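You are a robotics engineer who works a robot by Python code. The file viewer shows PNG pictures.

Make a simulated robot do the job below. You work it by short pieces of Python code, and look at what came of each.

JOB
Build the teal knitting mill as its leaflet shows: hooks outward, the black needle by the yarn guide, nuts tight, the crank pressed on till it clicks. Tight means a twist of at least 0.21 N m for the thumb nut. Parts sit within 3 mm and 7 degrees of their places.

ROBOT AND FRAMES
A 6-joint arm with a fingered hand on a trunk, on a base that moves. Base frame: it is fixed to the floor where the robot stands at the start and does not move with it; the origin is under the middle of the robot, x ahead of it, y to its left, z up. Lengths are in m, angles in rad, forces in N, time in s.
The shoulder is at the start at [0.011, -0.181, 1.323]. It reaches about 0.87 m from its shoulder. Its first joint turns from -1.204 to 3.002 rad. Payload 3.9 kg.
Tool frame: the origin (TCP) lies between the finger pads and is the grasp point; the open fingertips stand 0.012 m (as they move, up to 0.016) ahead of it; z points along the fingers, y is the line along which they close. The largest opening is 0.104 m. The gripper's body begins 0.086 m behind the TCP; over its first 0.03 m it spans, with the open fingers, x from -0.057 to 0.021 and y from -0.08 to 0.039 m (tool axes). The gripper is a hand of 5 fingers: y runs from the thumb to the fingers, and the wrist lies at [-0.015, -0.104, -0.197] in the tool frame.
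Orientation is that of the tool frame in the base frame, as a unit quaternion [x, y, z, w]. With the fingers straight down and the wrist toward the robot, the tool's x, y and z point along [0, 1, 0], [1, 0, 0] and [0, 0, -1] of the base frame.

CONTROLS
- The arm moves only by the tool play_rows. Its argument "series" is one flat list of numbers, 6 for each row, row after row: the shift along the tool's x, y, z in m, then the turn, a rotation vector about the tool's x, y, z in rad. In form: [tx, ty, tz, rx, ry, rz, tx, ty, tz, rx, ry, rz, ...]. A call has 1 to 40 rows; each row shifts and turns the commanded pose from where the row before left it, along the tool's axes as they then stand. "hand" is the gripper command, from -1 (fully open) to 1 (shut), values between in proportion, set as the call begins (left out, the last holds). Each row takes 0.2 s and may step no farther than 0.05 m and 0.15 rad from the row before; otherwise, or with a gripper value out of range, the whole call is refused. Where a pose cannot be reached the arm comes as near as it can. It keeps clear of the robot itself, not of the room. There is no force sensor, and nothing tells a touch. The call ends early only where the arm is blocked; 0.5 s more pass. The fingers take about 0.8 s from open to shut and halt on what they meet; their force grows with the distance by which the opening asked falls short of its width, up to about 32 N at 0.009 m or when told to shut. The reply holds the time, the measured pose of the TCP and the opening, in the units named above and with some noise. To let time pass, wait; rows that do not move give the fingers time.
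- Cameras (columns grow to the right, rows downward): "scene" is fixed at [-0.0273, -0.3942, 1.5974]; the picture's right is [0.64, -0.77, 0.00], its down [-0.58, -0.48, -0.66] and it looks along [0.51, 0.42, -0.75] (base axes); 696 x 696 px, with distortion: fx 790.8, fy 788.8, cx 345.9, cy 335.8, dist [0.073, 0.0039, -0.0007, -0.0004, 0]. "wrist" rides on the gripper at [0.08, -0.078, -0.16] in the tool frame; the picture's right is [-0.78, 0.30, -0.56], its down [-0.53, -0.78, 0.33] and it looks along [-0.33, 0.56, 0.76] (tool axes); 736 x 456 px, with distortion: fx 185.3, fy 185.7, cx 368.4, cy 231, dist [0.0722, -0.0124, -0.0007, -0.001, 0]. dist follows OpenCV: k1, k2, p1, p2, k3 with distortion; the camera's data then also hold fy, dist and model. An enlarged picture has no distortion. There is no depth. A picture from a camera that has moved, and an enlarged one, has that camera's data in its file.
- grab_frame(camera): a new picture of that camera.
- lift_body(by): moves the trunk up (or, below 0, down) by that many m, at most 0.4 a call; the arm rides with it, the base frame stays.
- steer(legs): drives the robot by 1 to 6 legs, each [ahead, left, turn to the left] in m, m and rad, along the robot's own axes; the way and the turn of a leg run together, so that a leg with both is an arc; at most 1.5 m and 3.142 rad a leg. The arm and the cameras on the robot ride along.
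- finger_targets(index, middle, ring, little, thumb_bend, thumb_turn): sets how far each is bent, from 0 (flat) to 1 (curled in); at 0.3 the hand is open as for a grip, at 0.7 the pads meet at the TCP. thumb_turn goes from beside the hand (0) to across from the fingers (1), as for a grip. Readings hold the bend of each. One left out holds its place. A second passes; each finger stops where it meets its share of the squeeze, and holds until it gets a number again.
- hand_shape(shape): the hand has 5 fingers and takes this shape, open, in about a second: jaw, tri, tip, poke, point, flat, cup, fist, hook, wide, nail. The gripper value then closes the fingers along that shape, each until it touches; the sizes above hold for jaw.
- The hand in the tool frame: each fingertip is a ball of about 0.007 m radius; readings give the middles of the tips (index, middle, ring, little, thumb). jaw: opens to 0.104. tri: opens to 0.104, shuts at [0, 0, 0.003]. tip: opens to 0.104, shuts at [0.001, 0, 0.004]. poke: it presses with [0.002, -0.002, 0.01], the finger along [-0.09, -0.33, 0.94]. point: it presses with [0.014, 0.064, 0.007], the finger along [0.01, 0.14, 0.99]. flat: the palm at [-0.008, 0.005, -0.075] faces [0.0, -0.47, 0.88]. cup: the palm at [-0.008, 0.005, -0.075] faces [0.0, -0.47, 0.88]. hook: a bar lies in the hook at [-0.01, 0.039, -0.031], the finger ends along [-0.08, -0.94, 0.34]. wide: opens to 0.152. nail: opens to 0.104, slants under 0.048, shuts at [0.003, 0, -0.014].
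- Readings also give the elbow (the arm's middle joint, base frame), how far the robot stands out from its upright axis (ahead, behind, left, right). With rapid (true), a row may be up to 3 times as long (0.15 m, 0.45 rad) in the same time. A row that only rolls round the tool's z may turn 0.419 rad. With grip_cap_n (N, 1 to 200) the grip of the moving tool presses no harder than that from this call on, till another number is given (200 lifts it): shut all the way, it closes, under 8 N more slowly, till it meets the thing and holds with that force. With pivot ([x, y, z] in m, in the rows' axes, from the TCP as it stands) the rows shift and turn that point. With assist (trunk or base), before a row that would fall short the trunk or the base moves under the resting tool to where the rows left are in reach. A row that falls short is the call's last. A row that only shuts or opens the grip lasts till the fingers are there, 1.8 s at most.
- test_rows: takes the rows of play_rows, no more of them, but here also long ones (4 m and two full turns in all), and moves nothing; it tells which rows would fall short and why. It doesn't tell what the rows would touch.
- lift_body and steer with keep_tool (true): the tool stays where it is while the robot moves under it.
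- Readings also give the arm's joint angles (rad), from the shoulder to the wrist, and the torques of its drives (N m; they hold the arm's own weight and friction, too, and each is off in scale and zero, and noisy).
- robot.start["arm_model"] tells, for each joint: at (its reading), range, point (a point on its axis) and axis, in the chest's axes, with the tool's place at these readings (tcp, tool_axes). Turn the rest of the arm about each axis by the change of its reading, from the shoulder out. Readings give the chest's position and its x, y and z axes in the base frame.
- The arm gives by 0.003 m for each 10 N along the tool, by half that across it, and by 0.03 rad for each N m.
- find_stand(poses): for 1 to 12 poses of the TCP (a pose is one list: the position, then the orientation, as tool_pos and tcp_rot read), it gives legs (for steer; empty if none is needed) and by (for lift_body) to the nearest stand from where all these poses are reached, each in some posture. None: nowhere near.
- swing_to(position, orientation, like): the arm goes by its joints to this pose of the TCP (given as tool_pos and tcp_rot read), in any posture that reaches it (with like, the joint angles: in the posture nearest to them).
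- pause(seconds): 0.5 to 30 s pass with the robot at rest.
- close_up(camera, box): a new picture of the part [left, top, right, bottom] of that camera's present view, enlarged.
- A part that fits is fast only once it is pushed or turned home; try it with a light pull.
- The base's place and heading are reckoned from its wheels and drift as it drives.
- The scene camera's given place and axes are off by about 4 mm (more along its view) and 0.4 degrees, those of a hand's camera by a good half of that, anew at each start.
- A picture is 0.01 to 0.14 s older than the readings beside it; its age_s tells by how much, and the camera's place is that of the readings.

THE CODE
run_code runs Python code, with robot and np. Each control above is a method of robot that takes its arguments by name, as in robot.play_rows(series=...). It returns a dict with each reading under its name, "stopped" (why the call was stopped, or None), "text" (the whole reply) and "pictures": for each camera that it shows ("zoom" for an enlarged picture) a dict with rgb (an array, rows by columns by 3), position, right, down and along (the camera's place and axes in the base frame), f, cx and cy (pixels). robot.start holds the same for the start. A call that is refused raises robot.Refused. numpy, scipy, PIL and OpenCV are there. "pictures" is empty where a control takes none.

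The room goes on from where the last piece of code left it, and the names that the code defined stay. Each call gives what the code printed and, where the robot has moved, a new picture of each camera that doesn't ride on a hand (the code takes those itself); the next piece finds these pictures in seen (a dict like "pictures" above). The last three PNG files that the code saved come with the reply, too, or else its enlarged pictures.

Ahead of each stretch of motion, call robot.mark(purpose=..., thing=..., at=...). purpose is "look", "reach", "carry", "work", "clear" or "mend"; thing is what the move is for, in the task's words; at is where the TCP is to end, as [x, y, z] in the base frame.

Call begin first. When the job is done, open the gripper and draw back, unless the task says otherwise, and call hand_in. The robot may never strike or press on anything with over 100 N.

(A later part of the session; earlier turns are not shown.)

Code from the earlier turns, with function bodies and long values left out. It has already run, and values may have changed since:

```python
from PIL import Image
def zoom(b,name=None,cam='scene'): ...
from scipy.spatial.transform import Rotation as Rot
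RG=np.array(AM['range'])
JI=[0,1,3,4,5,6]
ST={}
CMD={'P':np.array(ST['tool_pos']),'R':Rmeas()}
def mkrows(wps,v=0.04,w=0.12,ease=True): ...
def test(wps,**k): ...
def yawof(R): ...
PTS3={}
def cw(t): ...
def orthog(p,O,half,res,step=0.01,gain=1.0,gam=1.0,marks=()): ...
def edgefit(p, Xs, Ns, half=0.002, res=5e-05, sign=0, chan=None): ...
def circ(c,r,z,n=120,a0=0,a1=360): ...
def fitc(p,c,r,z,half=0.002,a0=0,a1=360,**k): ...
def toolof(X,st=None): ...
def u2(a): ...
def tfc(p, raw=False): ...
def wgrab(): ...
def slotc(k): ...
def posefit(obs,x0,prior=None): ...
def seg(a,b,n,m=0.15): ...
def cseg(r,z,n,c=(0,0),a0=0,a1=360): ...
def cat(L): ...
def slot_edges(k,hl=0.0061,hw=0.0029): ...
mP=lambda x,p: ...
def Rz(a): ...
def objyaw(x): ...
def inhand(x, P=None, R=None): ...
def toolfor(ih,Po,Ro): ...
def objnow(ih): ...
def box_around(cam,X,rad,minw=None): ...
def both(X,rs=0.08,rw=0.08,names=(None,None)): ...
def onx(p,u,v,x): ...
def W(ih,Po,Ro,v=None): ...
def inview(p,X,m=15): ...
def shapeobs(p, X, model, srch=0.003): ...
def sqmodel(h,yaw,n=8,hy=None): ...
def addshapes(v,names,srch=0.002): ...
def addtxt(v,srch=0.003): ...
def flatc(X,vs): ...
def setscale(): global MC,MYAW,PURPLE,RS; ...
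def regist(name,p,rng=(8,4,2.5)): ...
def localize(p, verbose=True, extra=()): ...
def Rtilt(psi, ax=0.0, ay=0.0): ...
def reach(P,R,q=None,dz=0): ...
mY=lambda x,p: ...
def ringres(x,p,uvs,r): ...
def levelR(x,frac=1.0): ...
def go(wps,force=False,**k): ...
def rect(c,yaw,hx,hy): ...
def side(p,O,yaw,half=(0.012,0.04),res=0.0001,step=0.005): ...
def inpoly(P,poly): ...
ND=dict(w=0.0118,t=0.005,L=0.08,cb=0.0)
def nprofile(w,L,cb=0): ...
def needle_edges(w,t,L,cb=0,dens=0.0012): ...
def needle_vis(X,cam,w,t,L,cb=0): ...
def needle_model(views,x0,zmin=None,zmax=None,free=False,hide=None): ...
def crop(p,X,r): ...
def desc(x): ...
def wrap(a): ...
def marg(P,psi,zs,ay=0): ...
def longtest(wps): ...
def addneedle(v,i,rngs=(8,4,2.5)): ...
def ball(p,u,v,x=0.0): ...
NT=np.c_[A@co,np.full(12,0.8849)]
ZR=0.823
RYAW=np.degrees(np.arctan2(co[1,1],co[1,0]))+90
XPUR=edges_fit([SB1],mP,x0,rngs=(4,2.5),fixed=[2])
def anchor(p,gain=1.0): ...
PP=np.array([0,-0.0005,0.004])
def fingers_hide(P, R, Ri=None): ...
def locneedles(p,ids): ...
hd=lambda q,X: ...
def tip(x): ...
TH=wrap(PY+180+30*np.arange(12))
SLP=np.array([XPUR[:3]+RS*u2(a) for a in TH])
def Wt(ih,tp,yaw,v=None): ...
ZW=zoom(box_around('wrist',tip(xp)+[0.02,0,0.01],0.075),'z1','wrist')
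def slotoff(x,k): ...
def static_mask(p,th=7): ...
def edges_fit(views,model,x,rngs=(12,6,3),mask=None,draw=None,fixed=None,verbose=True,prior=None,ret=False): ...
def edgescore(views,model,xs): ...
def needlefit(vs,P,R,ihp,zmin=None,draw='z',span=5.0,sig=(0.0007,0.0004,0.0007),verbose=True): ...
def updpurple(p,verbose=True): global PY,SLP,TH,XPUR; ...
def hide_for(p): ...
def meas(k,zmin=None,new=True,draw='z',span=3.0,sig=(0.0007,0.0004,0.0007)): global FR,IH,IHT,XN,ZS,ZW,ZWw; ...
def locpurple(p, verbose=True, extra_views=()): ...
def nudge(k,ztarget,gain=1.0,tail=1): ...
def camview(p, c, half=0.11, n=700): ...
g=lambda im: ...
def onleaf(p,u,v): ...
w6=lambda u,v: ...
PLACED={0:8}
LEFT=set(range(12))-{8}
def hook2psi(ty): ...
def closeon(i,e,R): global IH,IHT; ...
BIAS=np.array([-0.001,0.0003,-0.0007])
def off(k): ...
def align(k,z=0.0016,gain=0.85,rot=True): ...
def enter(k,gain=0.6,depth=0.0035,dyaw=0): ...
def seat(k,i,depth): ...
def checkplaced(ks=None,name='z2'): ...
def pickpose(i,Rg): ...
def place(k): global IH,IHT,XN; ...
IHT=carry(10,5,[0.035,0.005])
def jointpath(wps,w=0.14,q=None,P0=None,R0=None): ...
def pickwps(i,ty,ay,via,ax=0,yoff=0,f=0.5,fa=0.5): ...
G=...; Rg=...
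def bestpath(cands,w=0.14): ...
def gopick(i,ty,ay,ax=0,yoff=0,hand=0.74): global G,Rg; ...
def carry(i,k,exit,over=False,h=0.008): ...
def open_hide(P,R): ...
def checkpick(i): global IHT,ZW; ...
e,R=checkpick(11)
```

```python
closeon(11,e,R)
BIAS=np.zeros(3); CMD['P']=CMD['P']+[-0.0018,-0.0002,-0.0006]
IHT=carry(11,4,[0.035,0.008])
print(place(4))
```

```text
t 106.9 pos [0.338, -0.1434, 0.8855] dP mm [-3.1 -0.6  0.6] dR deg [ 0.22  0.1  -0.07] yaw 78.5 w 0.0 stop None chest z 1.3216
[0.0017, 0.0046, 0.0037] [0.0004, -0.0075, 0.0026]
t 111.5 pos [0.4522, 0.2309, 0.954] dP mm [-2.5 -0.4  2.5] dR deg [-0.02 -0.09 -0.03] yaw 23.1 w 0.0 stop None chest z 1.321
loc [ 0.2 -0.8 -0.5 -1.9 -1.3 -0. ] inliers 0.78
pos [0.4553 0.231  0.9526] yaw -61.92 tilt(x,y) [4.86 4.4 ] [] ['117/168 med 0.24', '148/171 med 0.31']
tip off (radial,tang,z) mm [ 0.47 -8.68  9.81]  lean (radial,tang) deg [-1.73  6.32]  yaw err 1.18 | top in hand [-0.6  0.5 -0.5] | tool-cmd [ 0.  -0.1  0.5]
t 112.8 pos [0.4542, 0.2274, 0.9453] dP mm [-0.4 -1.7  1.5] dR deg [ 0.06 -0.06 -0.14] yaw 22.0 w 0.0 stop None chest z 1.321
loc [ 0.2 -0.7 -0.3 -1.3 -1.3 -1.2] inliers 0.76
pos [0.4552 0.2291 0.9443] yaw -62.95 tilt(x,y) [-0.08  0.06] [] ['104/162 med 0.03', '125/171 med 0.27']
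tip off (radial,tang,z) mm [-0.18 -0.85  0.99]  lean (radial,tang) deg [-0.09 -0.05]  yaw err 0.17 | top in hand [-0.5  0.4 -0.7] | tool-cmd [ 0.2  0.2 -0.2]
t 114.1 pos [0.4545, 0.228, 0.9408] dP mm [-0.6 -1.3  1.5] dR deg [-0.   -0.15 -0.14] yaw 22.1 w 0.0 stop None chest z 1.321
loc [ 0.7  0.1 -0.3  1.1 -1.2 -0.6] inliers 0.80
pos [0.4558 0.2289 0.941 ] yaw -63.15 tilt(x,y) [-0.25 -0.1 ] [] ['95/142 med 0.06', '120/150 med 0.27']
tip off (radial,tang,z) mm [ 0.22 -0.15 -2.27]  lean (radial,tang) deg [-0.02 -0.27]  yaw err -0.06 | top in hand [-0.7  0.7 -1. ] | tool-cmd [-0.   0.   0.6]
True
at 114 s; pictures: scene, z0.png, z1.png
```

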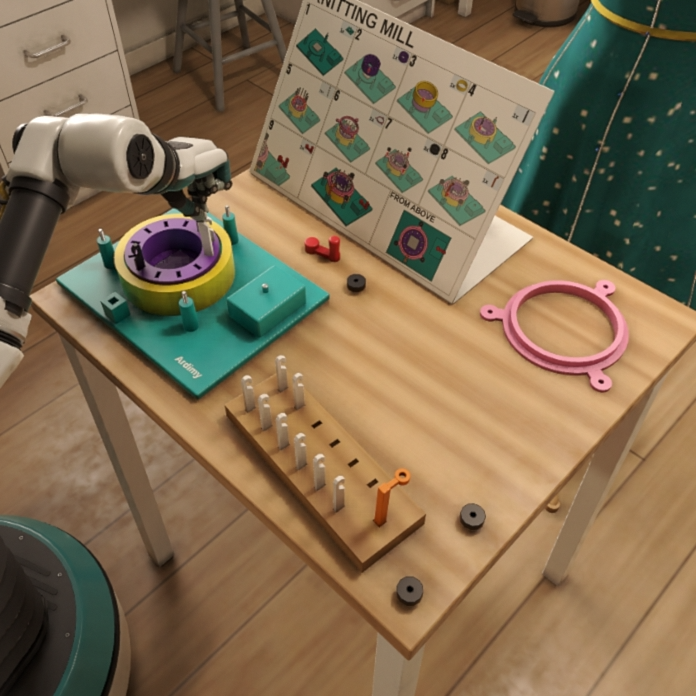

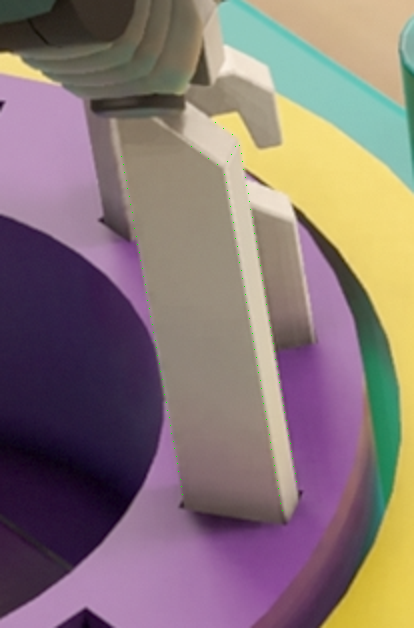

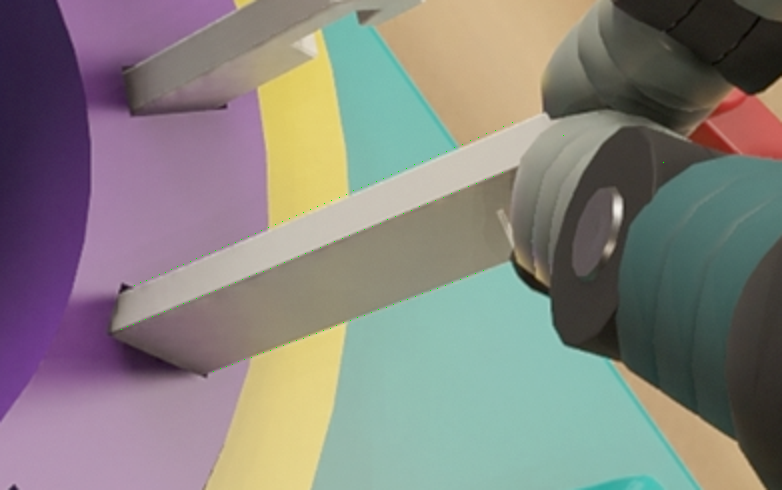

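```python
_meas=meas
def meas(k,**kw):
    if kw.get('span',0)==6.0: kw['span']=9.0
    return _meas(k,**kw)
def cycle(kprev,iprev,i,ty,ay,k,exit,depth=0.027,over=False,yoff=0):
    global IHT
    seat(kprev,iprev,depth)
    e,R=gopick(i,ty,ay,yoff=yoff); Image.open('z0.png').save('z2.png')
    checkplaced(name=None)
    if np.abs(e).max()>0.0035: raise Exception('pinch far off')
    closeon(i,e,R)
    IHT=carry(i,k,exit,over)
    ok=place(k); print('ENTERED',ok); return ok
cycle(4,11,0,'B',-2,3,[0.008,0.03])
```

```text
t 115.4 pos [0.456, 0.2295, 0.9159] dP mm [ 0.6 -0.   1.3] dR deg [-0.05  0.01  0.01] yaw 22.2 w 0.0 stop None chest z 1.3209
t 116.9 pos [0.4559, 0.2293, 0.9157] dP mm [ 0.5 -0.2  0.9] dR deg [-0.03  0.01 -0.15] yaw 22.0 w 0.0156 stop None chest z 1.321
t 120.2 pos [0.3257, 0.0309, 0.8864] dP mm [-1.  -1.7  0.8] dR deg [-0.08  0.08 -0.16] yaw 78.4 w 0.0155 stop None chest z 1.3224
needle vs map [-0.   0.6] pinch error in tool (mm) [-0.2  0.8  1.2] tool-cmd [-0.9 -0.4  0.5] [-0.0003, 0.0149, 0.0034] [0.0002, -0.0153, 0.0019]
proud (mm, fit) {0: (41.6, 0.66), 6: (40.9, 0.86), 5: (41.2, 0.68), 4: (41.4, 0.52)} cyl [0.4326 0.2759] -3.09
t 121.9 pos [0.3271, 0.0314, 0.8866] dP mm [ 0.5 -1.2  1.9] dR deg [-0.08  0.08 -0.16] yaw 78.4 w 0.0003 stop None chest z 1.3224
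[0.0001, 0.0066, 0.0041] [-0.0005, -0.0084, 0.003]
Traceback (most recent call last):
  File "code103", line 15, in <module>
    cycle(4,11,0,'B',-2,3,[0.008,0.03])
    ~~~~~^^^^^^^^^^^^^^^^^^^^^^^^^^^^^^
  File "code103", line 13, in cycle
    IHT=carry(i,k,exit,over)
  File "code100", line 30, in carry
    go(bestpath(cands),w=0.14,tail=1)
       ~~~~~~~~^^^^^^^
  File "code100", line 10, in bestpath
    raise Exception('no path: '+t)
Exception: no path: would fall short: row 3, 4, 5, 6, 7, 8, 9, 10, 11, 12, 13, 14, 15, 16 (row 3: the arm can't take that pose from this posture; short by 0.005 m and 0.035 rad; another posture of the arm reaches the last pose; with assist the robot looks for a place from which the rows are in reach)
fingertips at the last pose, as now bent (base frame): [[0.435, 0.225, 0.949], [0.421, 0.215, 1.007], [0.417, 0.199, 1.015], [0.414, 0.188, 1.019], [0.421, 0.226, 0.949]]
at 122 s; pictures: scene, z0.png, z2.png
```

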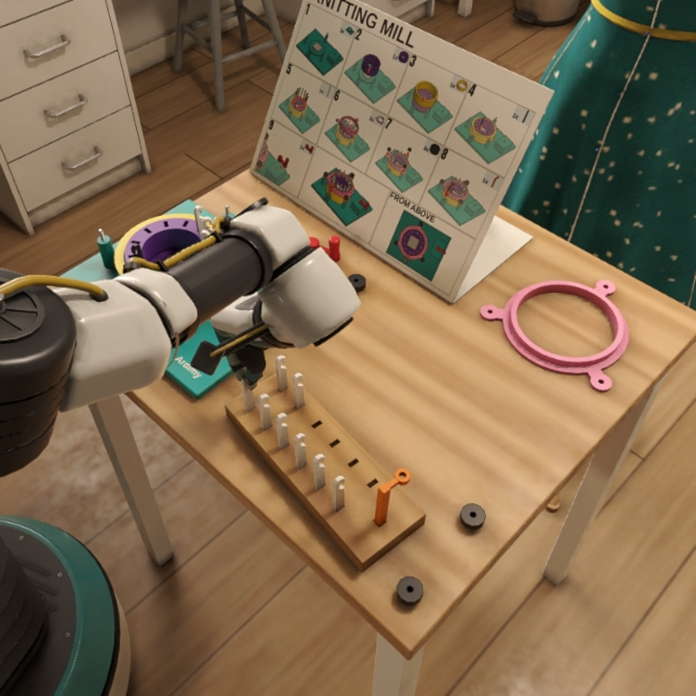

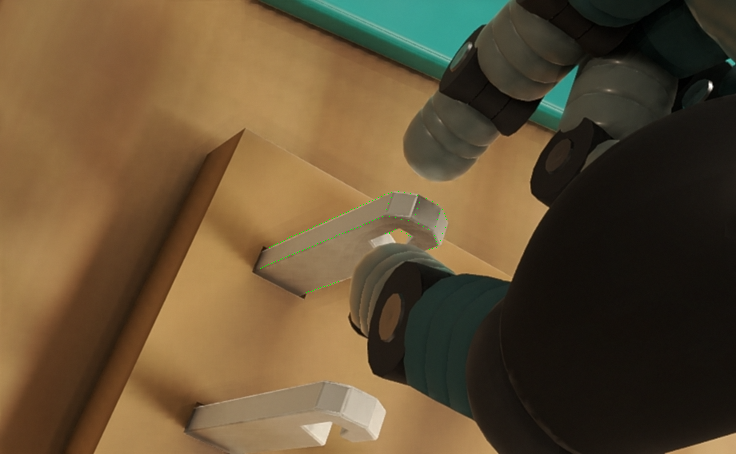

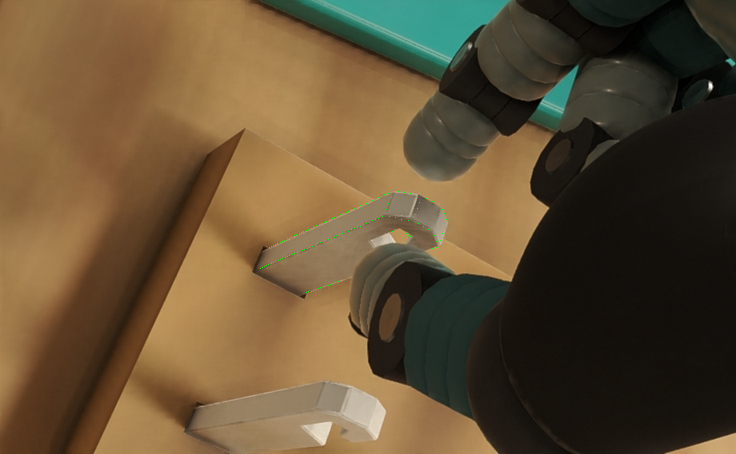

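```python
print(ST['joint angles'])
qn=np.array(ST['joint angles'])[JI]
def track(wps):
    Q,oks=jointpath(wps); return ('ok' if all(oks) else 'FAIL@%d'%oks.index(False)),Q[-1].round(2),np.abs(np.diff(Q,axis=0)).max().round(2)
P=CMD['P']; R0=CMD['R']
l=[(P+[0,0,0.024],None,0.012)]
print(track(l),longtest([(P+[0,0,0.024],R0)]))
for d in ([0.008,0.03,0.045],[0.03,0.04,0.03],[0.05,0.05,0.04]):
    for dyaw in (5,0,-10):
        for ay in (0,-10):
            R1=Rz(dyaw)@R0@Rot.from_rotvec([0,-np.radians(ay),0]).as_matrix()
            print(d,dyaw,ay,track(l+[(P+d,R1,0.02)]),longtest([(P+[0,0,0.024],R0),(P+d,R1)])[:40])
```

```text
[-0.38, 1.346, 0.0, 1.564, 2.047, -1.021, -1.431]
('ok', array([-0.47,  1.49,  1.57,  2.23, -0.95, -1.49]), np.float64(0.08)) every row is in reach
[0.008, 0.03, 0.045] 5 0 ('ok', array([-0.36,  1.45,  1.66,  2.11, -1.04, -1.4 ]), np.float64(0.1)) every row is in reach
[0.008, 0.03, 0.045] 5 -10 ('ok', array([-0.04,  1.16,  1.53,  1.84, -1.49, -1.22]), np.float64(0.23)) every row is in reach
[0.008, 0.03, 0.045] 0 0 ('ok', array([-0.51,  1.6 ,  1.67,  2.3 , -0.86, -1.44]), np.float64(0.1)) every row is in reach
[0.008, 0.03, 0.045] 0 -10 ('ok', array([-0.11,  1.22,  1.55,  1.9 , -1.37, -1.17]), np.float64(0.18)) every row is in reach
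[0.008, 0.03, 0.045] -10 0 ('FAIL@4', array([-0.66,  1.76,  1.71,  2.51, -0.55, -1.43]), np.float64(0.31)) would fall short: row 2 (row 2: the arm 
[0.008, 0.03, 0.045] -10 -10 ('ok', array([-0.29,  1.38,  1.61,  2.07, -1.1 , -1.1 ]), np.float64(0.17)) every row is in reach
[0.03, 0.04, 0.03] 5 0 ('ok', array([-0.12,  1.18,  1.6 ,  1.81, -1.27, -1.29]), np.float64(0.16)) every row is in reach
[0.03, 0.04, 0.03] 5 -10 ('ok', array([ 0.12,  1.  ,  1.43,  1.67, -1.61, -1.22]), np.float64(0.25)) every row is in reach
[0.03, 0.04, 0.03] 0 0 ('ok', array([-0.19,  1.24,  1.63,  1.85, -1.15, -1.23]), np.float64(0.13)) every row is in reach
[0.03, 0.04, 0.03] 0 -10 ('ok', array([ 0.06,  1.05,  1.47,  1.72, -1.51, -1.15]), np.float64(0.23)) every row is in reach
[0.03, 0.04, 0.03] -10 0 ('ok', array([-0.36,  1.38,  1.7 ,  1.96, -0.88, -1.11]), np.float64(0.12)) every row is in reach
[0.03, 0.04, 0.03] -10 -10 ('ok', array([-0.08,  1.15,  1.54,  1.81, -1.29, -1.03]), np.float64(0.18)) every row is in reach
[0.05, 0.05, 0.04] 5 0 ('ok', array([ 0.01,  1.09,  1.57,  1.71, -1.39, -1.24]), np.float64(0.17)) every row is in reach
[0.05, 0.05, 0.04] 5 -10 ('ok', array([ 0.23,  0.94,  1.39,  1.59, -1.69, -1.19]), np.float64(0.24)) every row is in reach
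[0.05, 0.05, 0.04] 0 0 ('ok', array([-0.05,  1.14,  1.61,  1.74, -1.28, -1.17]), np.float64(0.15)) every row is in reach
[0.05, 0.05, 0.04] 0 -10 ('ok', array([ 0.17,  0.98,  1.43,  1.64, -1.6 , -1.12]), np.float64(0.22)) every row is in reach
[0.05, 0.05, 0.04] -10 0 ('ok', array([-0.19,  1.25,  1.68,  1.8 , -1.04, -1.02]), np.float64(0.11)) every row is in reach
[0.05, 0.05, 0.04] -10 -10 ('ok', array([ 0.05,  1.07,  1.51,  1.72, -1.39, -0.98]), np.float64(0.18)) every row is in reach
at 122 s; pictures: scene
```

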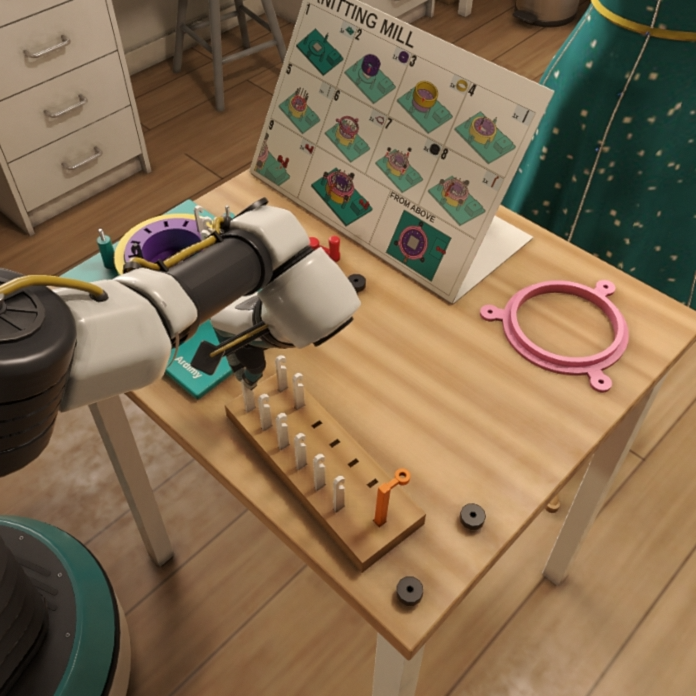

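```python
def tipclear(wps,i,k):
    rows,_,_=mkrows(wps,w=0.14); P,R=CMD['P'].copy(),CMD['R'].copy(); pts=[]
    for r in rows:
        for s in (0.33,0.66,1):
            Pn=P+R@r[:3]*s; Rn=R@Rot.from_rotvec(r[3:]*s).as_matrix(); pts.append(Pn+Rn@(IHT[0]+IHT[1]@[0,0,-ND['L']]))
        P,R=Pn,Rn
    X=np.array(pts)[6:]
    obs=[(NT[j],0.019) for j in LEFT if j!=i]+[(np.array([0.3127,-0.18,0.89]),0.022),(np.array([0.3367,-0.184,0.888]),0.022)]+[(PTS3[n],0.022) for n in('stud1','stud2','stud3','shaft')]+[(SLP[j]+[0,0,0.041],0.019) for j in PLACED]
    for c,r in obs:
        if ((np.linalg.norm(X[:,:2]-c[:2],axis=1)<r)&(X[:,2]<c[2]+0.006)).any(): return False
    if ((X[:,0]>0.39)&(X[:,0]<0.54)&(X[:,1]>0.08)&(X[:,1]<0.19)&(X[:,2]<0.857)).any(): return False
    dc=np.linalg.norm(X[:,:2]-XPUR[:2],axis=1)
    return not ((dc<0.095)&(X[:,2]<0.872)).any()
def carry(i,k,exits,h=0.008):
    robot.mark(purpose='carry',thing='white needle',at=(SLP[k]+[0,0,0.053]).tolist())
    P=CMD['P']; y0=RYAW; dy=wrap(TH[k]-y0); psi0=yawof(CMD['R'])
    if psi0+dy>135: dy-=360
    if psi0+dy<-135: dy+=360
    tp=np.r_[NT[i,:2],0.8069]; S=SLP[k]; cands=[]; rng=np.random.default_rng(0); tries=0
    while len(cands)<36 and tries<3000:
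        tries+=1; ex=np.array(exits[rng.integers(len(exits))],float); e1=tp+ex; zc=rng.choice([0.89,0.916])
        m1=np.array([rng.uniform(0.36,0.49),rng.uniform(max(e1[1]+0.03,0.03),0.15),rng.uniform(0.885,0.91)])
        a=np.degrees(np.arctan2(*(m1-S)[1::-1]))+rng.uniform(-60,60); m2=np.r_[(S+u2(a)*rng.uniform(0.03,0.09))[:2],zc]
        f0=rng.choice([0,0.05,0.12]); f=rng.uniform(0.15,0.65); f2=rng.uniform(0.75,0.95)
        wps=[(P+[0,0,0.008],None,0.008),(P+[0,0,0.025],None,0.018),Wt(IHT,e1,y0+dy*f0,0.03),Wt(IHT,m1,y0+dy*f,0.045),Wt(IHT,m2,y0+dy*f2,0.045),Wt(IHT,np.r_[S[:2],zc-0.004],y0+dy,0.033),Wt(IHT,S+[0,0,h+0.004],y0+dy,0.018),Wt(IHT,S+[0,0,h],y0+dy,0.005)]
        if tipclear(wps,i,k): cands.append(wps)
    wps=bestpath(cands); print('tip way',[ (w[0]+w[1]@(IHT[0]+IHT[1]@[0,0,-0.078])).round(3).tolist() for w in wps[2:6]])
    go(wps,w=0.14,tail=1)
    return meas(k,span=6.0,sig=(0.001,0.0006,0.001))
def cycle(kprev,iprev,i,ty,ay,k,exits,depth=0.027,yoff=0):
    global IHT
    seat(kprev,iprev,depth)
    e,R=gopick(i,ty,ay,yoff=yoff); Image.open('z0.png').save('z2.png')
    checkplaced(name=None)
    if np.abs(e).max()>0.0035: raise Exception('pinch far off')
    closeon(i,e,R)
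    IHT=carry(i,k,exits)
    ok=place(k); print('ENTERED',ok); return ok
IHT=carry(0,3,[[0.03,0.04,0.04],[0.04,0.045,0.05]])
print(place(3))
```

```text
tip way [[0.357, 0.072, 0.847], [0.46, 0.149, 0.9], [0.43, 0.183, 0.89], [0.43, 0.224, 0.886]]
t 126.1 pos [0.4297, 0.2247, 0.9536] dP mm [ 0.4 -0.3  1.9] dR deg [ 0.3   0.02 -0.12] yaw -7.6 w 0.0003 stop None chest z 1.3223
loc [ 0.4 -0.2 -1.  -0.  -1.1 -0.4] inliers 0.75
pos [0.4302 0.2265 0.951 ] yaw -91.48 tilt(x,y) [ 2.73 -0.  ] [] ['146/170 med 0.24', '117/166 med 0.26']
tip off (radial,tang,z) mm [-2.51 -3.51  7.79]  lean (radial,tang) deg [-0.14  2.72]  yaw err 1.63 | top in hand [-0.   0.2  0.8] | tool-cmd [0.6 1.5 0.2]
t 127.2 pos [0.4279, 0.2217, 0.9474] dP mm [-0.5 -1.   1.9] dR deg [-0.19  0.27  0.15] yaw -8.3 w 0.0003 stop None chest z 1.3223
loc [-1.  -0.1 -1.1  0.2  1.5 -1.8] inliers 0.75
pos [0.4285 0.2233 0.9452] yaw -92.44 tilt(x,y) [0.21 0.58] [] ['140/170 med 0.15', '121/164 med 0.26']
tip off (radial,tang,z) mm [ 1.37 -1.47  1.93]  lean (radial,tang) deg [-0.59  0.18]  yaw err 0.73 | top in hand [0.1 0.1 0.4] | tool-cmd [-0.   0.5  0.1]
t 127.7 pos [0.4286, 0.2219, 0.9457] dP mm [-0.8 -1.7  0.9] dR deg [-0.19  0.27  0.15] yaw -8.3 w 0.0003 stop None chest z 1.3223
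loc [ 0.2 -0.5 -0.9 -0.8 -0.8 -0.4] inliers 0.75
pos [0.4286 0.2242 0.9438] yaw -92.39 tilt(x,y) [-0.03  0.47] [] ['140/170 med 0.01', '116/164 med 0.25']
tip off (radial,tang,z) mm [ 0.26 -1.16  0.53]  lean (radial,tang) deg [-0.46 -0.06]  yaw err 0.78 | top in hand [-0.1  0.3  0.3] | tool-cmd [-1.2  0.8 -0.6]
t 128.2 pos [0.4308, 0.2241, 0.9471] dP mm [0.6 0.4 1.7] dR deg [-0.28  0.04 -0.02] yaw -8.4 w 0.0003 stop None chest z 1.3223
loc [-0.6  0.2 -0.8  0.6  0.2  0.2] inliers 0.77
pos [0.4302 0.2247 0.9452] yaw -92.43 tilt(x,y) [0.09 0.45] [] ['141/170 med 0.02', '134/167 med 0.27']
tip off (radial,tang,z) mm [-0.33  0.27  1.91]  lean (radial,tang) deg [-0.45  0.06]  yaw err 0.68 | top in hand [ 0.3 -0.2  0.5] | tool-cmd [0.2 0.7 0.3]
t 129.7 pos [0.4278, 0.2223, 0.941] dP mm [-2.2 -1.2  1. ] dR deg [-0.28  0.04 -0.02] yaw -8.4 w 0.0003 stop None chest z 1.3223
loc [ 0.2  0.1 -1.5  0.4  0.2  2.5] inliers 0.76
pos [0.4288 0.2243 0.9405] yaw -92.49 tilt(x,y) [-0.59  0.37] [] ['132/146 med 0.05', '109/140 med 0.26']
tip off (radial,tang,z) mm [ 0.02 -0.28 -2.76]  lean (radial,tang) deg [-0.34 -0.61]  yaw err 0.59 | top in hand [ 0.2  0.1 -0.6] | tool-cmd [-1.3  0.7 -0.1]
True
at 130 s; pictures: scene, z0.png, z1.png
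```

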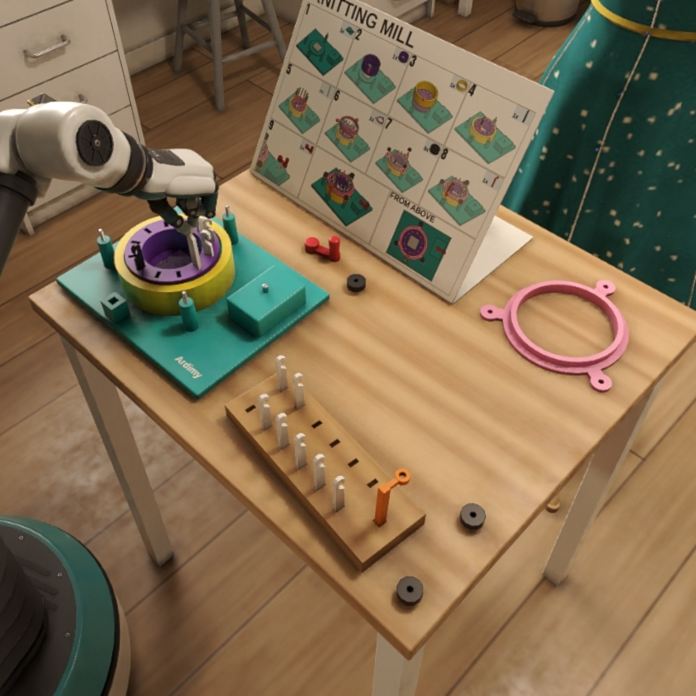

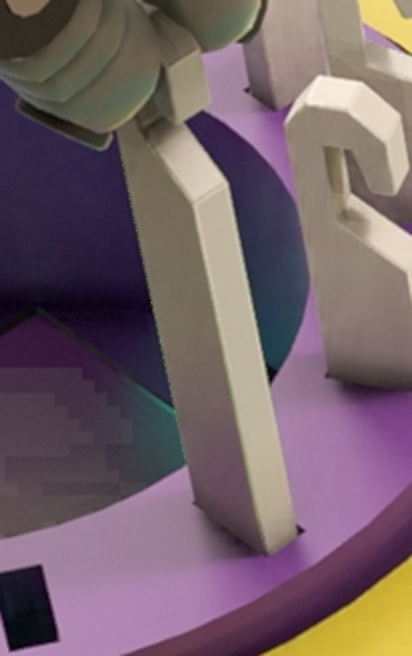

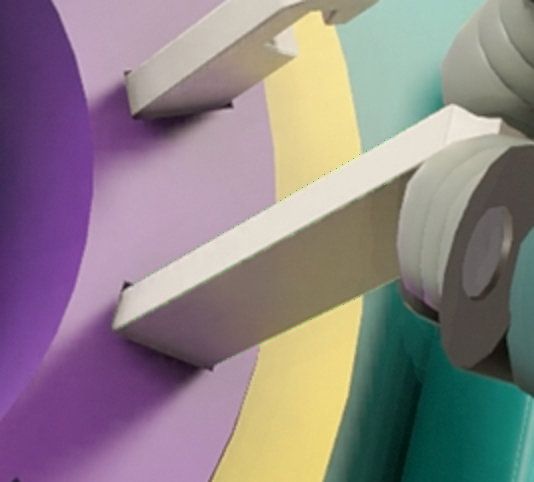

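```python
cycle(3,0,4,'B',-3,2,[[0.06,0.0,0.04],[0.08,0.02,0.045],[0.09,0.03,0.05]],yoff=-0.001)
```

```text
t 131.1 pos [0.4305, 0.2221, 0.9168] dP mm [-0.3 -1.   1. ] dR deg [-0.27  0.2  -0.02] yaw -8.4 w 0.0003 stop None chest z 1.3223
t 132.8 pos [0.43, 0.2225, 0.9176] dP mm [-0.8 -0.6  1.6] dR deg [-0.21  0.11  0.14] yaw -8.3 w 0.0142 stop None chest z 1.3223
t 138.0 pos [0.2994, -0.1028, 0.8866] dP mm [-0.2 -0.9  1. ] dR deg [-0.05  0.23 -0.29] yaw 78.3 w 0.0141 stop None chest z 1.3226
needle vs map [1.2 0.9] pinch error in tool (mm) [0.9 1.9 1.4] tool-cmd [ 1.3 -0.5  0.7] [0.0001, 0.0136, 0.0033] [-0.0002, -0.0154, 0.0019]
proud (mm, fit) {0: (41.3, 0.68), 6: (40.8, 0.85), 5: (41.1, 0.69), 4: (41.3, 0.82), 3: (41.2, 0.82)} cyl [0.4327 0.2759] -3.09
t 139.1 pos [0.2985, -0.1022, 0.8857] dP mm [-1.3 -1.7  1.1] dR deg [-0.05  0.23 -0.29] yaw 78.3 w 0.0001 stop None chest z 1.3226
[0.0019, 0.003, 0.0039] [0.001, -0.012, 0.0036]
tip way [[0.39, -0.072, 0.857], [0.472, 0.06, 0.889], [0.453, 0.178, 0.916], [0.404, 0.232, 0.912]]
t 145.6 pos [0.4036, 0.2328, 0.9534] dP mm [-0.1  0.3  1.7] dR deg [ 0.2  -0.02  0.03] yaw -37.4 w 0.0023 stop None chest z 1.3221
loc [-0.7  0.3 -1.2  1.3  1.4 -0.4] inliers 0.68
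pos [0.4034 0.2347 0.9527] yaw -122.00 tilt(x,y) [ 2.34 -1.2 ] [] ['136/176 med 0.19', '126/169 med 0.25']
tip off (radial,tang,z) mm [-1.32 -5.58  9.46]  lean (radial,tang) deg [-0.27  2.61]  yaw err 1.14 | top in hand [ 0.9 -0.8 -0.1] | tool-cmd [-0.2  1.   0.9]
t 146.8 pos [0.4024, 0.2301, 0.9451] dP mm [-1.5 -0.5  1.2] dR deg [0.11 0.11 0.2 ] yaw -38.0 w 0.0023 stop None chest z 1.3221
loc [ 0.4  0.5 -0.4  1.  -1.8 -1.9] inliers 0.68
pos [0.4033 0.232  0.9438] yaw -122.74 tilt(x,y) [-0.02  0.01] [] ['114/176 med 0.25', '122/167 med 0.24']
tip off (radial,tang,z) mm [ 0.64 -0.52  0.52]  lean (radial,tang) deg [ 0.01 -0.02]  yaw err 0.44 | top in hand [ 0.7 -0.6 -0.1] | tool-cmd [-0.6  0.4 -0.2]
t 148.1 pos [0.4041, 0.2306, 0.9422] dP mm [-0.3 -0.2  2.3] dR deg [0.11 0.11 0.2 ] yaw -38.0 w 0.0023 stop None chest z 1.3221
loc [ 0.   0.7 -1.2  2.1 -0.6 -1.3] inliers 0.69
pos [0.4045 0.2324 0.9414] yaw -122.79 tilt(x,y) [0.01 0.09] [] ['124/150 med 0.28', '117/147 med 0.25']
tip off (radial,tang,z) mm [-0.22  0.19 -1.89]  lean (radial,tang) deg [-0.07 -0.04]  yaw err 0.38 | top in hand [ 0.9 -0.6 -0.9] | tool-cmd [0.1 0.6 0.6]
ENTERED True
at 148 s; pictures: scene, z2.png, z0.png, z1.png
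```

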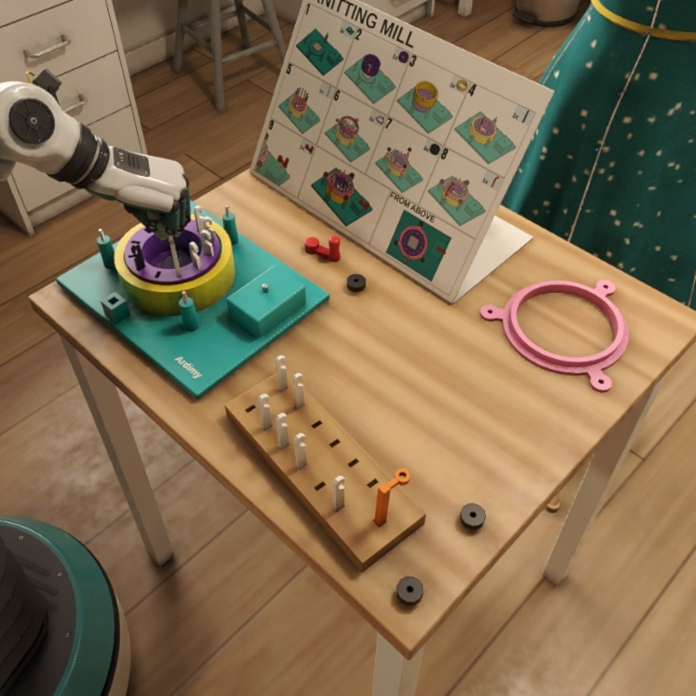

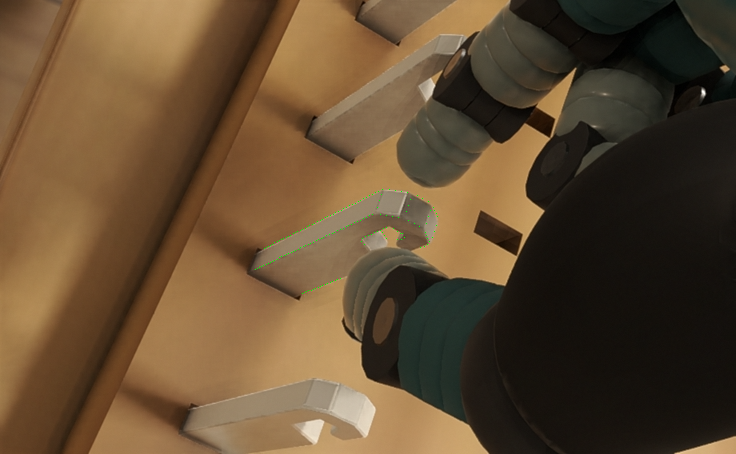

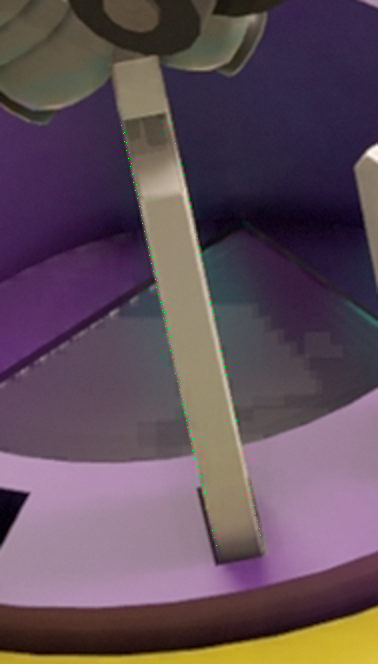

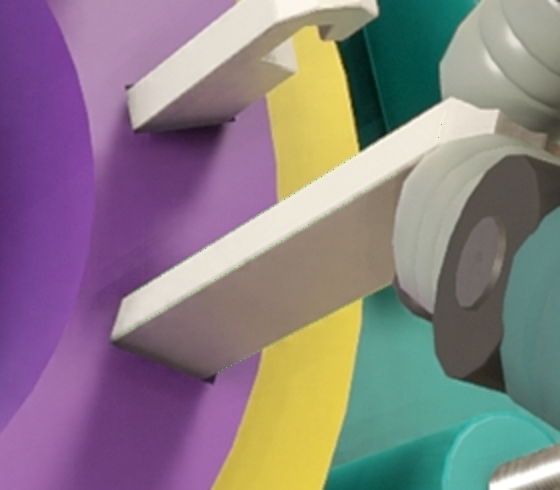

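```python
cycle(2,4,5,'B',-3,1,[[0.06,0.015,0.04],[0.08,0.035,0.045],[0.095,0.05,0.05]])
```

```text
t 149.5 pos [0.4032, 0.2292, 0.9164] dP mm [-1.  -1.4  1.6] dR deg [0.11 0.11 0.2 ] yaw -38.0 w 0.0023 stop None chest z 1.3221
t 151.1 pos [0.4032, 0.2291, 0.9166] dP mm [-1.  -1.5  1.6] dR deg [0.11 0.11 0.2 ] yaw -38.0 w 0.0158 stop None chest z 1.3221
t 156.9 pos [0.2944, -0.1343, 0.8883] dP mm [ 1.4 -0.   2.7] dR deg [ 0.4   0.07 -0.06] yaw 78.5 w 0.0158 stop None chest z 1.3216
needle vs map [0.1 0.8] pinch error in tool (mm) [ 0.9 -0.8  2.5] tool-cmd [0.7 1.1 1.8] [0.0007, 0.0146, 0.0042] [-0.0003, -0.015, 0.0029]
proud (mm, fit) {0: (41.3, 0.66), 6: (40.9, 0.86), 5: (41.2, 0.75), 4: (41.3, 0.82), 3: (41.2, 0.8), 2: (41.1, 0.84)} cyl [0.4326 0.2759] -3.15
t 158.0 pos [0.291, -0.1335, 0.8849] dP mm [-1.3  0.6  1. ] dR deg [ 0.29  0.2  -0.18] yaw 78.4 w 0.0026 stop None chest z 1.3216
[0.0009, 0.0049, 0.0045] [-0.0002, -0.0102, 0.0019]
Traceback (most recent call last):
  File "code107", line 2, in <module>
    cycle(2,4,5,'B',-3,1,[[0.06,0.015,0.04],[0.08,0.035,0.045],[0.095,0.05,0.05]])
    ~~~~~^^^^^^^^^^^^^^^^^^^^^^^^^^^^^^^^^^^^^^^^^^^^^^^^^^^^^^^^^^^^^^^^^^^^^^^^^
  File "code105", line 38, in cycle
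    IHT=carry(i,k,exits)
  File "code105", line 28, in carry
    wps=bestpath(cands); print('tip way',[ (w[0]+w[1]@(IHT[0]+IHT[1]@[0,0,-0.078])).round(3).tolist() for w in wps[2:6]])
  File "code100", line 10, in bestpath
    raise Exception('no path: '+t)
Exception: no path: would fall short: row 13, 14, 15, 16, 17, 18, 19, 20, 21, 22, 23, 24, 25, 26 (row 13: the arm can't take that pose from this posture; short by 0.011 m and 0.14 rad; no clear posture reaches the last pose from here; it does with the base 0.071 m ahead and 0.071 to the left; it does with the tool turned by [0.244, 0.105, 0.017] rad about the base axes; with assist the robot looks for a place from which the rows are in reach)
fingertips at the last pose, as now bent (base frame): [[0.389, 0.249, 0.95], [0.373, 0.253, 1.003], [0.356, 0.251, 1.01], [0.345, 0.248, 1.016], [0.382, 0.262, 0.951]]
at 158 s; pictures: scene, z0.png, z2.png
```

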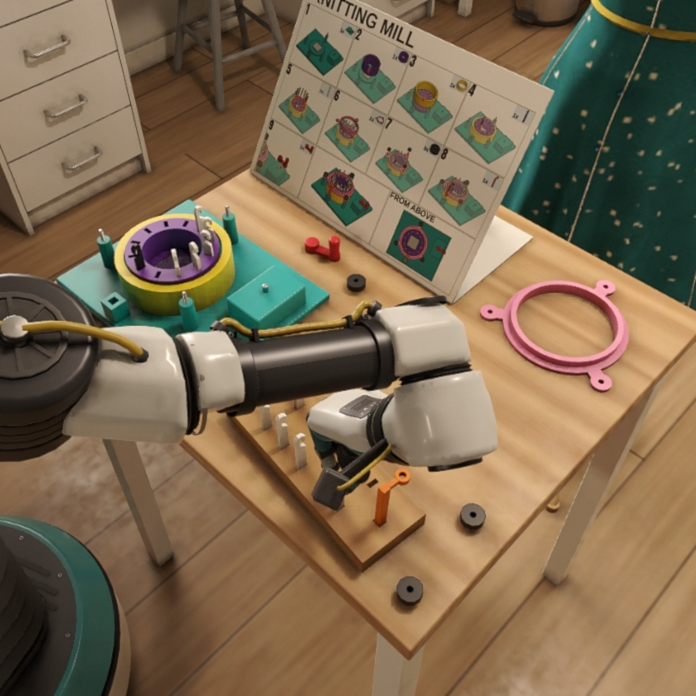

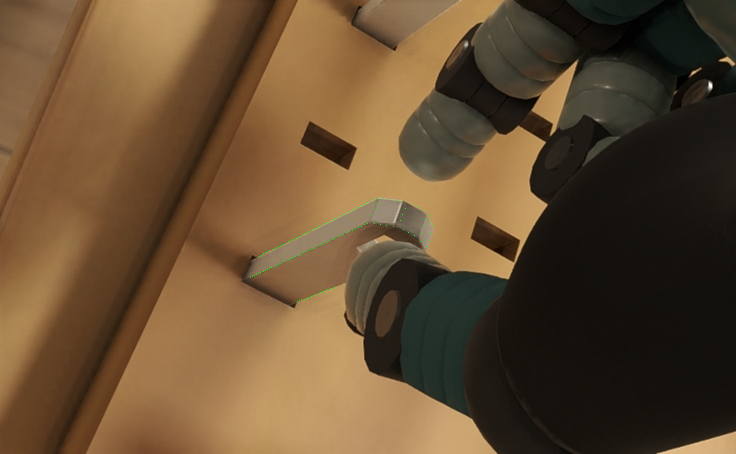

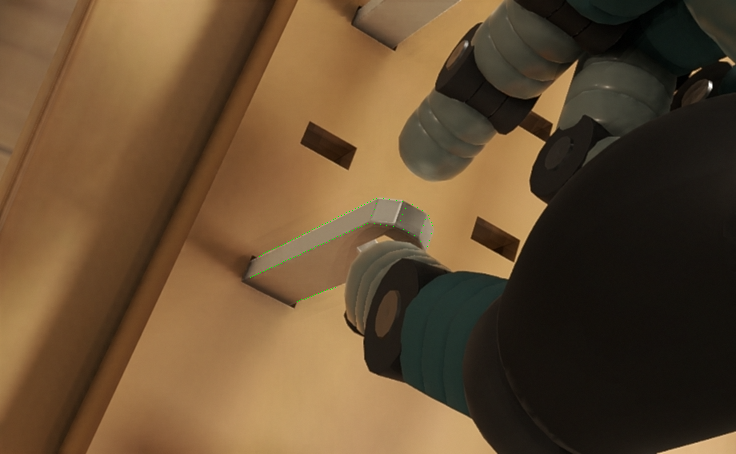

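```python
P=CMD['P']; R0=CMD['R']
pre=[(P+[0,0,0.025],R0),(P+[0.09,0.04,0.05],R0),([0.47,0.1,0.96],Rtilt(40))]
def slottest(k,ty,ay,ax=0):
    psi=wrap(TH[k]+hook2psi(ty)-4); Rk=Rtilt(psi,ax,ay)
    w=pre+[(np.r_[0.5*SLP[k][:2]+0.5*np.array([0.47,0.1]),0.97],Rtilt((40+psi)/2,ax,ay)),(np.r_[SLP[k][:2],0.965],Rk),(np.r_[SLP[k][:2],0.945],Rk),(np.r_[SLP[k][:2],0.915],Rk)]
    t=longtest(w); return 'ok' if t.startswith('every') else t[17:110]
for k,ty in ((1,'B'),(1,'A'),(7,'A'),(7,'B'),(8,'A'),(9,'A'),(10,'A'),(11,'A')):
    for ay in (-15,-3,8,18): print(k,ty,ay,slottest(k,ty,ay))
print(ST['robot x, y, heading'],ST['trunk travel left (down, up)'])
```

```text
1 B -15  row 5, 6, 7 (row 5: the arm would meet the robot's body; short by 0.017 m and 0.192 rad; ano
1 B -3  row 5, 6, 7 (row 5: the arm would meet the robot's body; short by 0.003 m and 0.035 rad; ano
1 B 8 ok
1 B 18 ok
1 A -15  row 5, 6, 7 (row 5: joint 5 at its end (1 is at the shoulder); short by 0.043 m and 0.332 ra
1 A -3  row 5 (row 5: joint 5 at its end (1 is at the shoulder); short by 0.006 m and 0.052 rad; ano
1 A 8 ok
1 A 18 ok
7 A -15  row 5, 6, 7 (row 5: the arm would meet the robot's body; short by 0.003 m and 0.035 rad; ano
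7 A -3 ok
7 A 8 ok
7 A 18 ok
7 B -15  row 5, 6 (row 5: joint 5 at its end (1 is at the shoulder); short by 0.057 m and 0.384 rad; 
7 B -3  row 5, 6 (row 5: joint 5 at its end (1 is at the shoulder); short by 0.02 m and 0.14 rad; an
7 B 8 ok
7 B 18 ok
8 A -15 ok
8 A -3  row 5, 6, 7 (row 5: the arm would meet the robot's body; short by 0.011 m and 0.07 rad; anot
8 A 8  row 5, 6, 7 (row 5: the arm would meet the robot's body; short by 0.019 m and 0.122 rad; ano
8 A 18  row 5, 6, 7 (row 5: the arm would meet the robot's body; short by 0.029 m and 0.175 rad; ano
9 A -15 ok
9 A -3 ok
9 A 8  row 5, 6, 7 (row 5: the arm would meet the robot's body; short by 0.022 m and 0.087 rad; no 
9 A 18  row 5, 6, 7 (row 5: the arm would meet the robot's body; short by 0.044 m and 0.157 rad; ano
10 A -15 ok
10 A -3 ok
10 A 8  row 7 (row 7: the arm would meet the robot's body; short by 0.029 m and 0.0 rad; the last po
10 A 18  row 5, 6, 7 (row 5: the arm would meet the robot's body; short by 0.018 m and 0.017 rad; no 
11 A -15 ok
11 A -3 ok
11 A 8 ok
11 A 18 ok
[-0.0864, 0.4235, 0.258] [-0.425, 0.032]
at 158 s; pictures: scene
```

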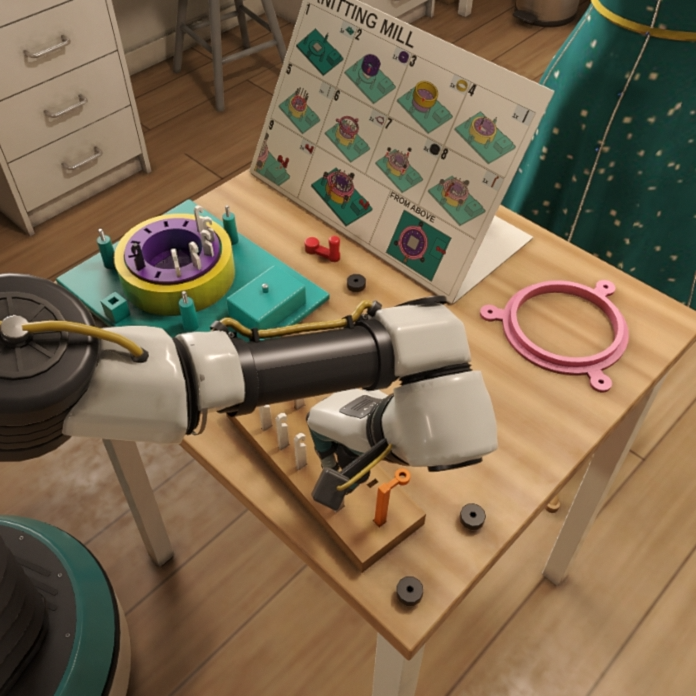

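```python
for ay in (0,2,4,6): 
    R1=Rtilt(RYAW+90,0,ay); P1=P+R0@PP-R1@PP
    print(ay,track([(P1,R1,0.003),(P1+[0,0,0.021],R1,0.01),(P1+[0.06,0.015,0.035],R1,0.02)]),longtest([(P1,R1),(P1+[0,0,0.021],R1),(P1+[0.06,0.015,0.035],R1)])[:100],'|',slottest(1,'B',ay),'|',slottest(1,'B',ay,3),'|',slottest(1,'B',ay,-3))
for ay in (-12,-9,-6): print(ay,[slottest(k,'A',ay)[:8] for k in (7,8,9,10,11)])
```

```text
0 ('ok', array([ 0.3 ,  1.13,  0.76,  1.68, -1.65, -1.83]), np.float64(0.12)) every row is in reach |  row 5, 6 (row 5: the arm would meet the robot's body; short by 0.003 m and 0.035 rad; anothe | ok |  row 5, 6, 7 (row 5: the arm would meet the robot's body; short by 0.01 m and 0.105 rad; anot
2 ('ok', array([ 0.2 ,  1.17,  0.84,  1.78, -1.58, -1.83]), np.float64(0.21)) every row is in reach |  row 6 (row 6: the arm would meet the robot's body; short by 0.02 m and 0.017 rad; another po | ok |  row 5, 6, 7 (row 5: the arm would meet the robot's body; short by 0.01 m and 0.105 rad; anot
4 ('ok', array([ 0.1 ,  1.21,  0.89,  1.88, -1.51, -1.84]), np.float64(0.3)) every row is in reach | ok | ok |  row 5, 6, 7 (row 5: the arm would meet the robot's body; short by 0.01 m and 0.105 rad; anot
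6 ('ok', array([ 0.01,  1.25,  0.94,  1.97, -1.43, -1.86]), np.float64(0.17)) every row is in reach | ok | ok |  row 5, 6, 7 (row 5: the arm would meet the robot's body; short by 0.01 m and 0.105 rad; no c
-12 [' row 7 (', ' row 5, ', 'ok', 'ok', 'ok']
-9 ['ok', ' row 5, ', 'ok', 'ok', 'ok']
-6 ['ok', ' row 5, ', 'ok', 'ok', 'ok']
at 158 s; pictures: scene
```

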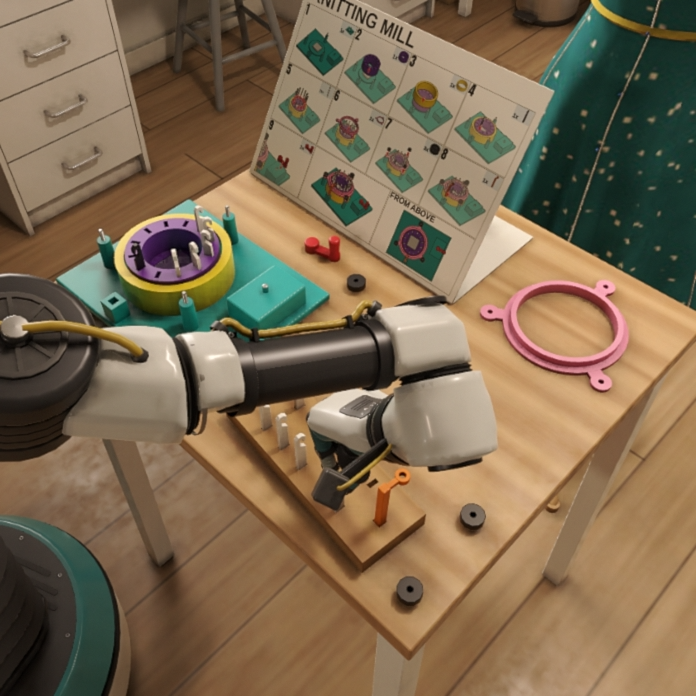

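```python
hd_=0.256
def shifted(w,sh):
    d=np.array([np.cos(hd_)*sh[0]-np.sin(hd_)*sh[1],np.sin(hd_)*sh[0]+np.cos(hd_)*sh[1],0]); return [(np.array(a)-d,b) for a,b in w]
def slottest(k,ty,ay,ax=0,sh=(0,0)):
    psi=wrap(TH[k]+hook2psi(ty)-5); Rk=Rtilt(psi,ax,ay)
    w=[(np.r_[0.5*SLP[k][:2]+0.5*np.array([0.47,0.1]),0.97],Rtilt((40+psi)/2,ax,ay)),(np.r_[SLP[k][:2],0.993],Rk),(np.r_[SLP[k][:2],0.945],Rk),(np.r_[SLP[k][:2],0.915],Rk)]
    t=longtest(pre+shifted(w,sh)); return 'ok' if t.startswith('every') else t[17:60]
def picktest(i,ay,sh):
    Rk=Rtilt(RYAW-90,0,ay)
    w=[([0.46,0.05,0.95],Rtilt(-35,0,ay)),(np.r_[NT[i,:2]+[0.05,0.0],0.925],Rtilt(-92,0,ay)),(np.r_[NT[i,:2],0.912],Rk),(np.r_[NT[i,:2],0.884],Rk)]
    t=longtest(pre+shifted(w,sh)); return 'ok' if t.startswith('every') else t[17:60]
for sh in ((0,0.05),(0,0.075),(0.0,0.10),(-0.02,0.075)):
    print(sh); print('  1B',[slottest(1,'B',-3,ax,sh) for ax in (-5,-10)])
    for k in (7,8,9,10,11): print('  ',k,[slottest(k,'A',-6,ax,sh) for ax in (-5,-10)])
    print('  picks',{i:picktest(i,-6,sh) for i in (7,6,3,2,1)})
```

```text
(0, 0.05)
  1B ['ok', 'ok']
   7 ['ok', 'ok']
   8 ['ok', 'ok']
   9 ['ok', 'ok']
   10 ['ok', 'ok']
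   11 ['ok', 'ok']
  picks {7: 'ok', 6: 'ok', 3: " row 6 (row 6: the arm can't take that pose", 2: 'ok', 1: 'ok'}
(0, 0.075)
  1B ['ok', 'ok']
   7 ['ok', 'ok']
   8 ['ok', 'ok']
   9 ['ok', 'ok']
   10 ['ok', 'ok']
   11 ['ok', 'ok']
  picks {7: 'ok', 6: 'ok', 3: " row 6 (row 6: the arm can't take that pose", 2: 'ok', 1: 'ok'}
(0.0, 0.1)
  1B ['ok', 'ok']
   7 ['ok', 'ok']
   8 ['ok', 'ok']
   9 ['ok', 'ok']
   10 ['ok', 'ok']
   11 ['ok', 'ok']
  picks {7: 'ok', 6: 'ok', 3: " row 6 (row 6: the arm can't take that pose", 2: 'ok', 1: 'ok'}
(-0.02, 0.075)
  1B ['ok', 'ok']
   7 ['ok', 'ok']
   8 ['ok', 'ok']
   9 ['ok', 'ok']
   10 ['ok', 'ok']
   11 ['ok', 'ok']
  picks {7: 'ok', 6: 'ok', 3: 'ok', 2: 'ok', 1: 'ok'}
at 158 s; pictures: scene
```

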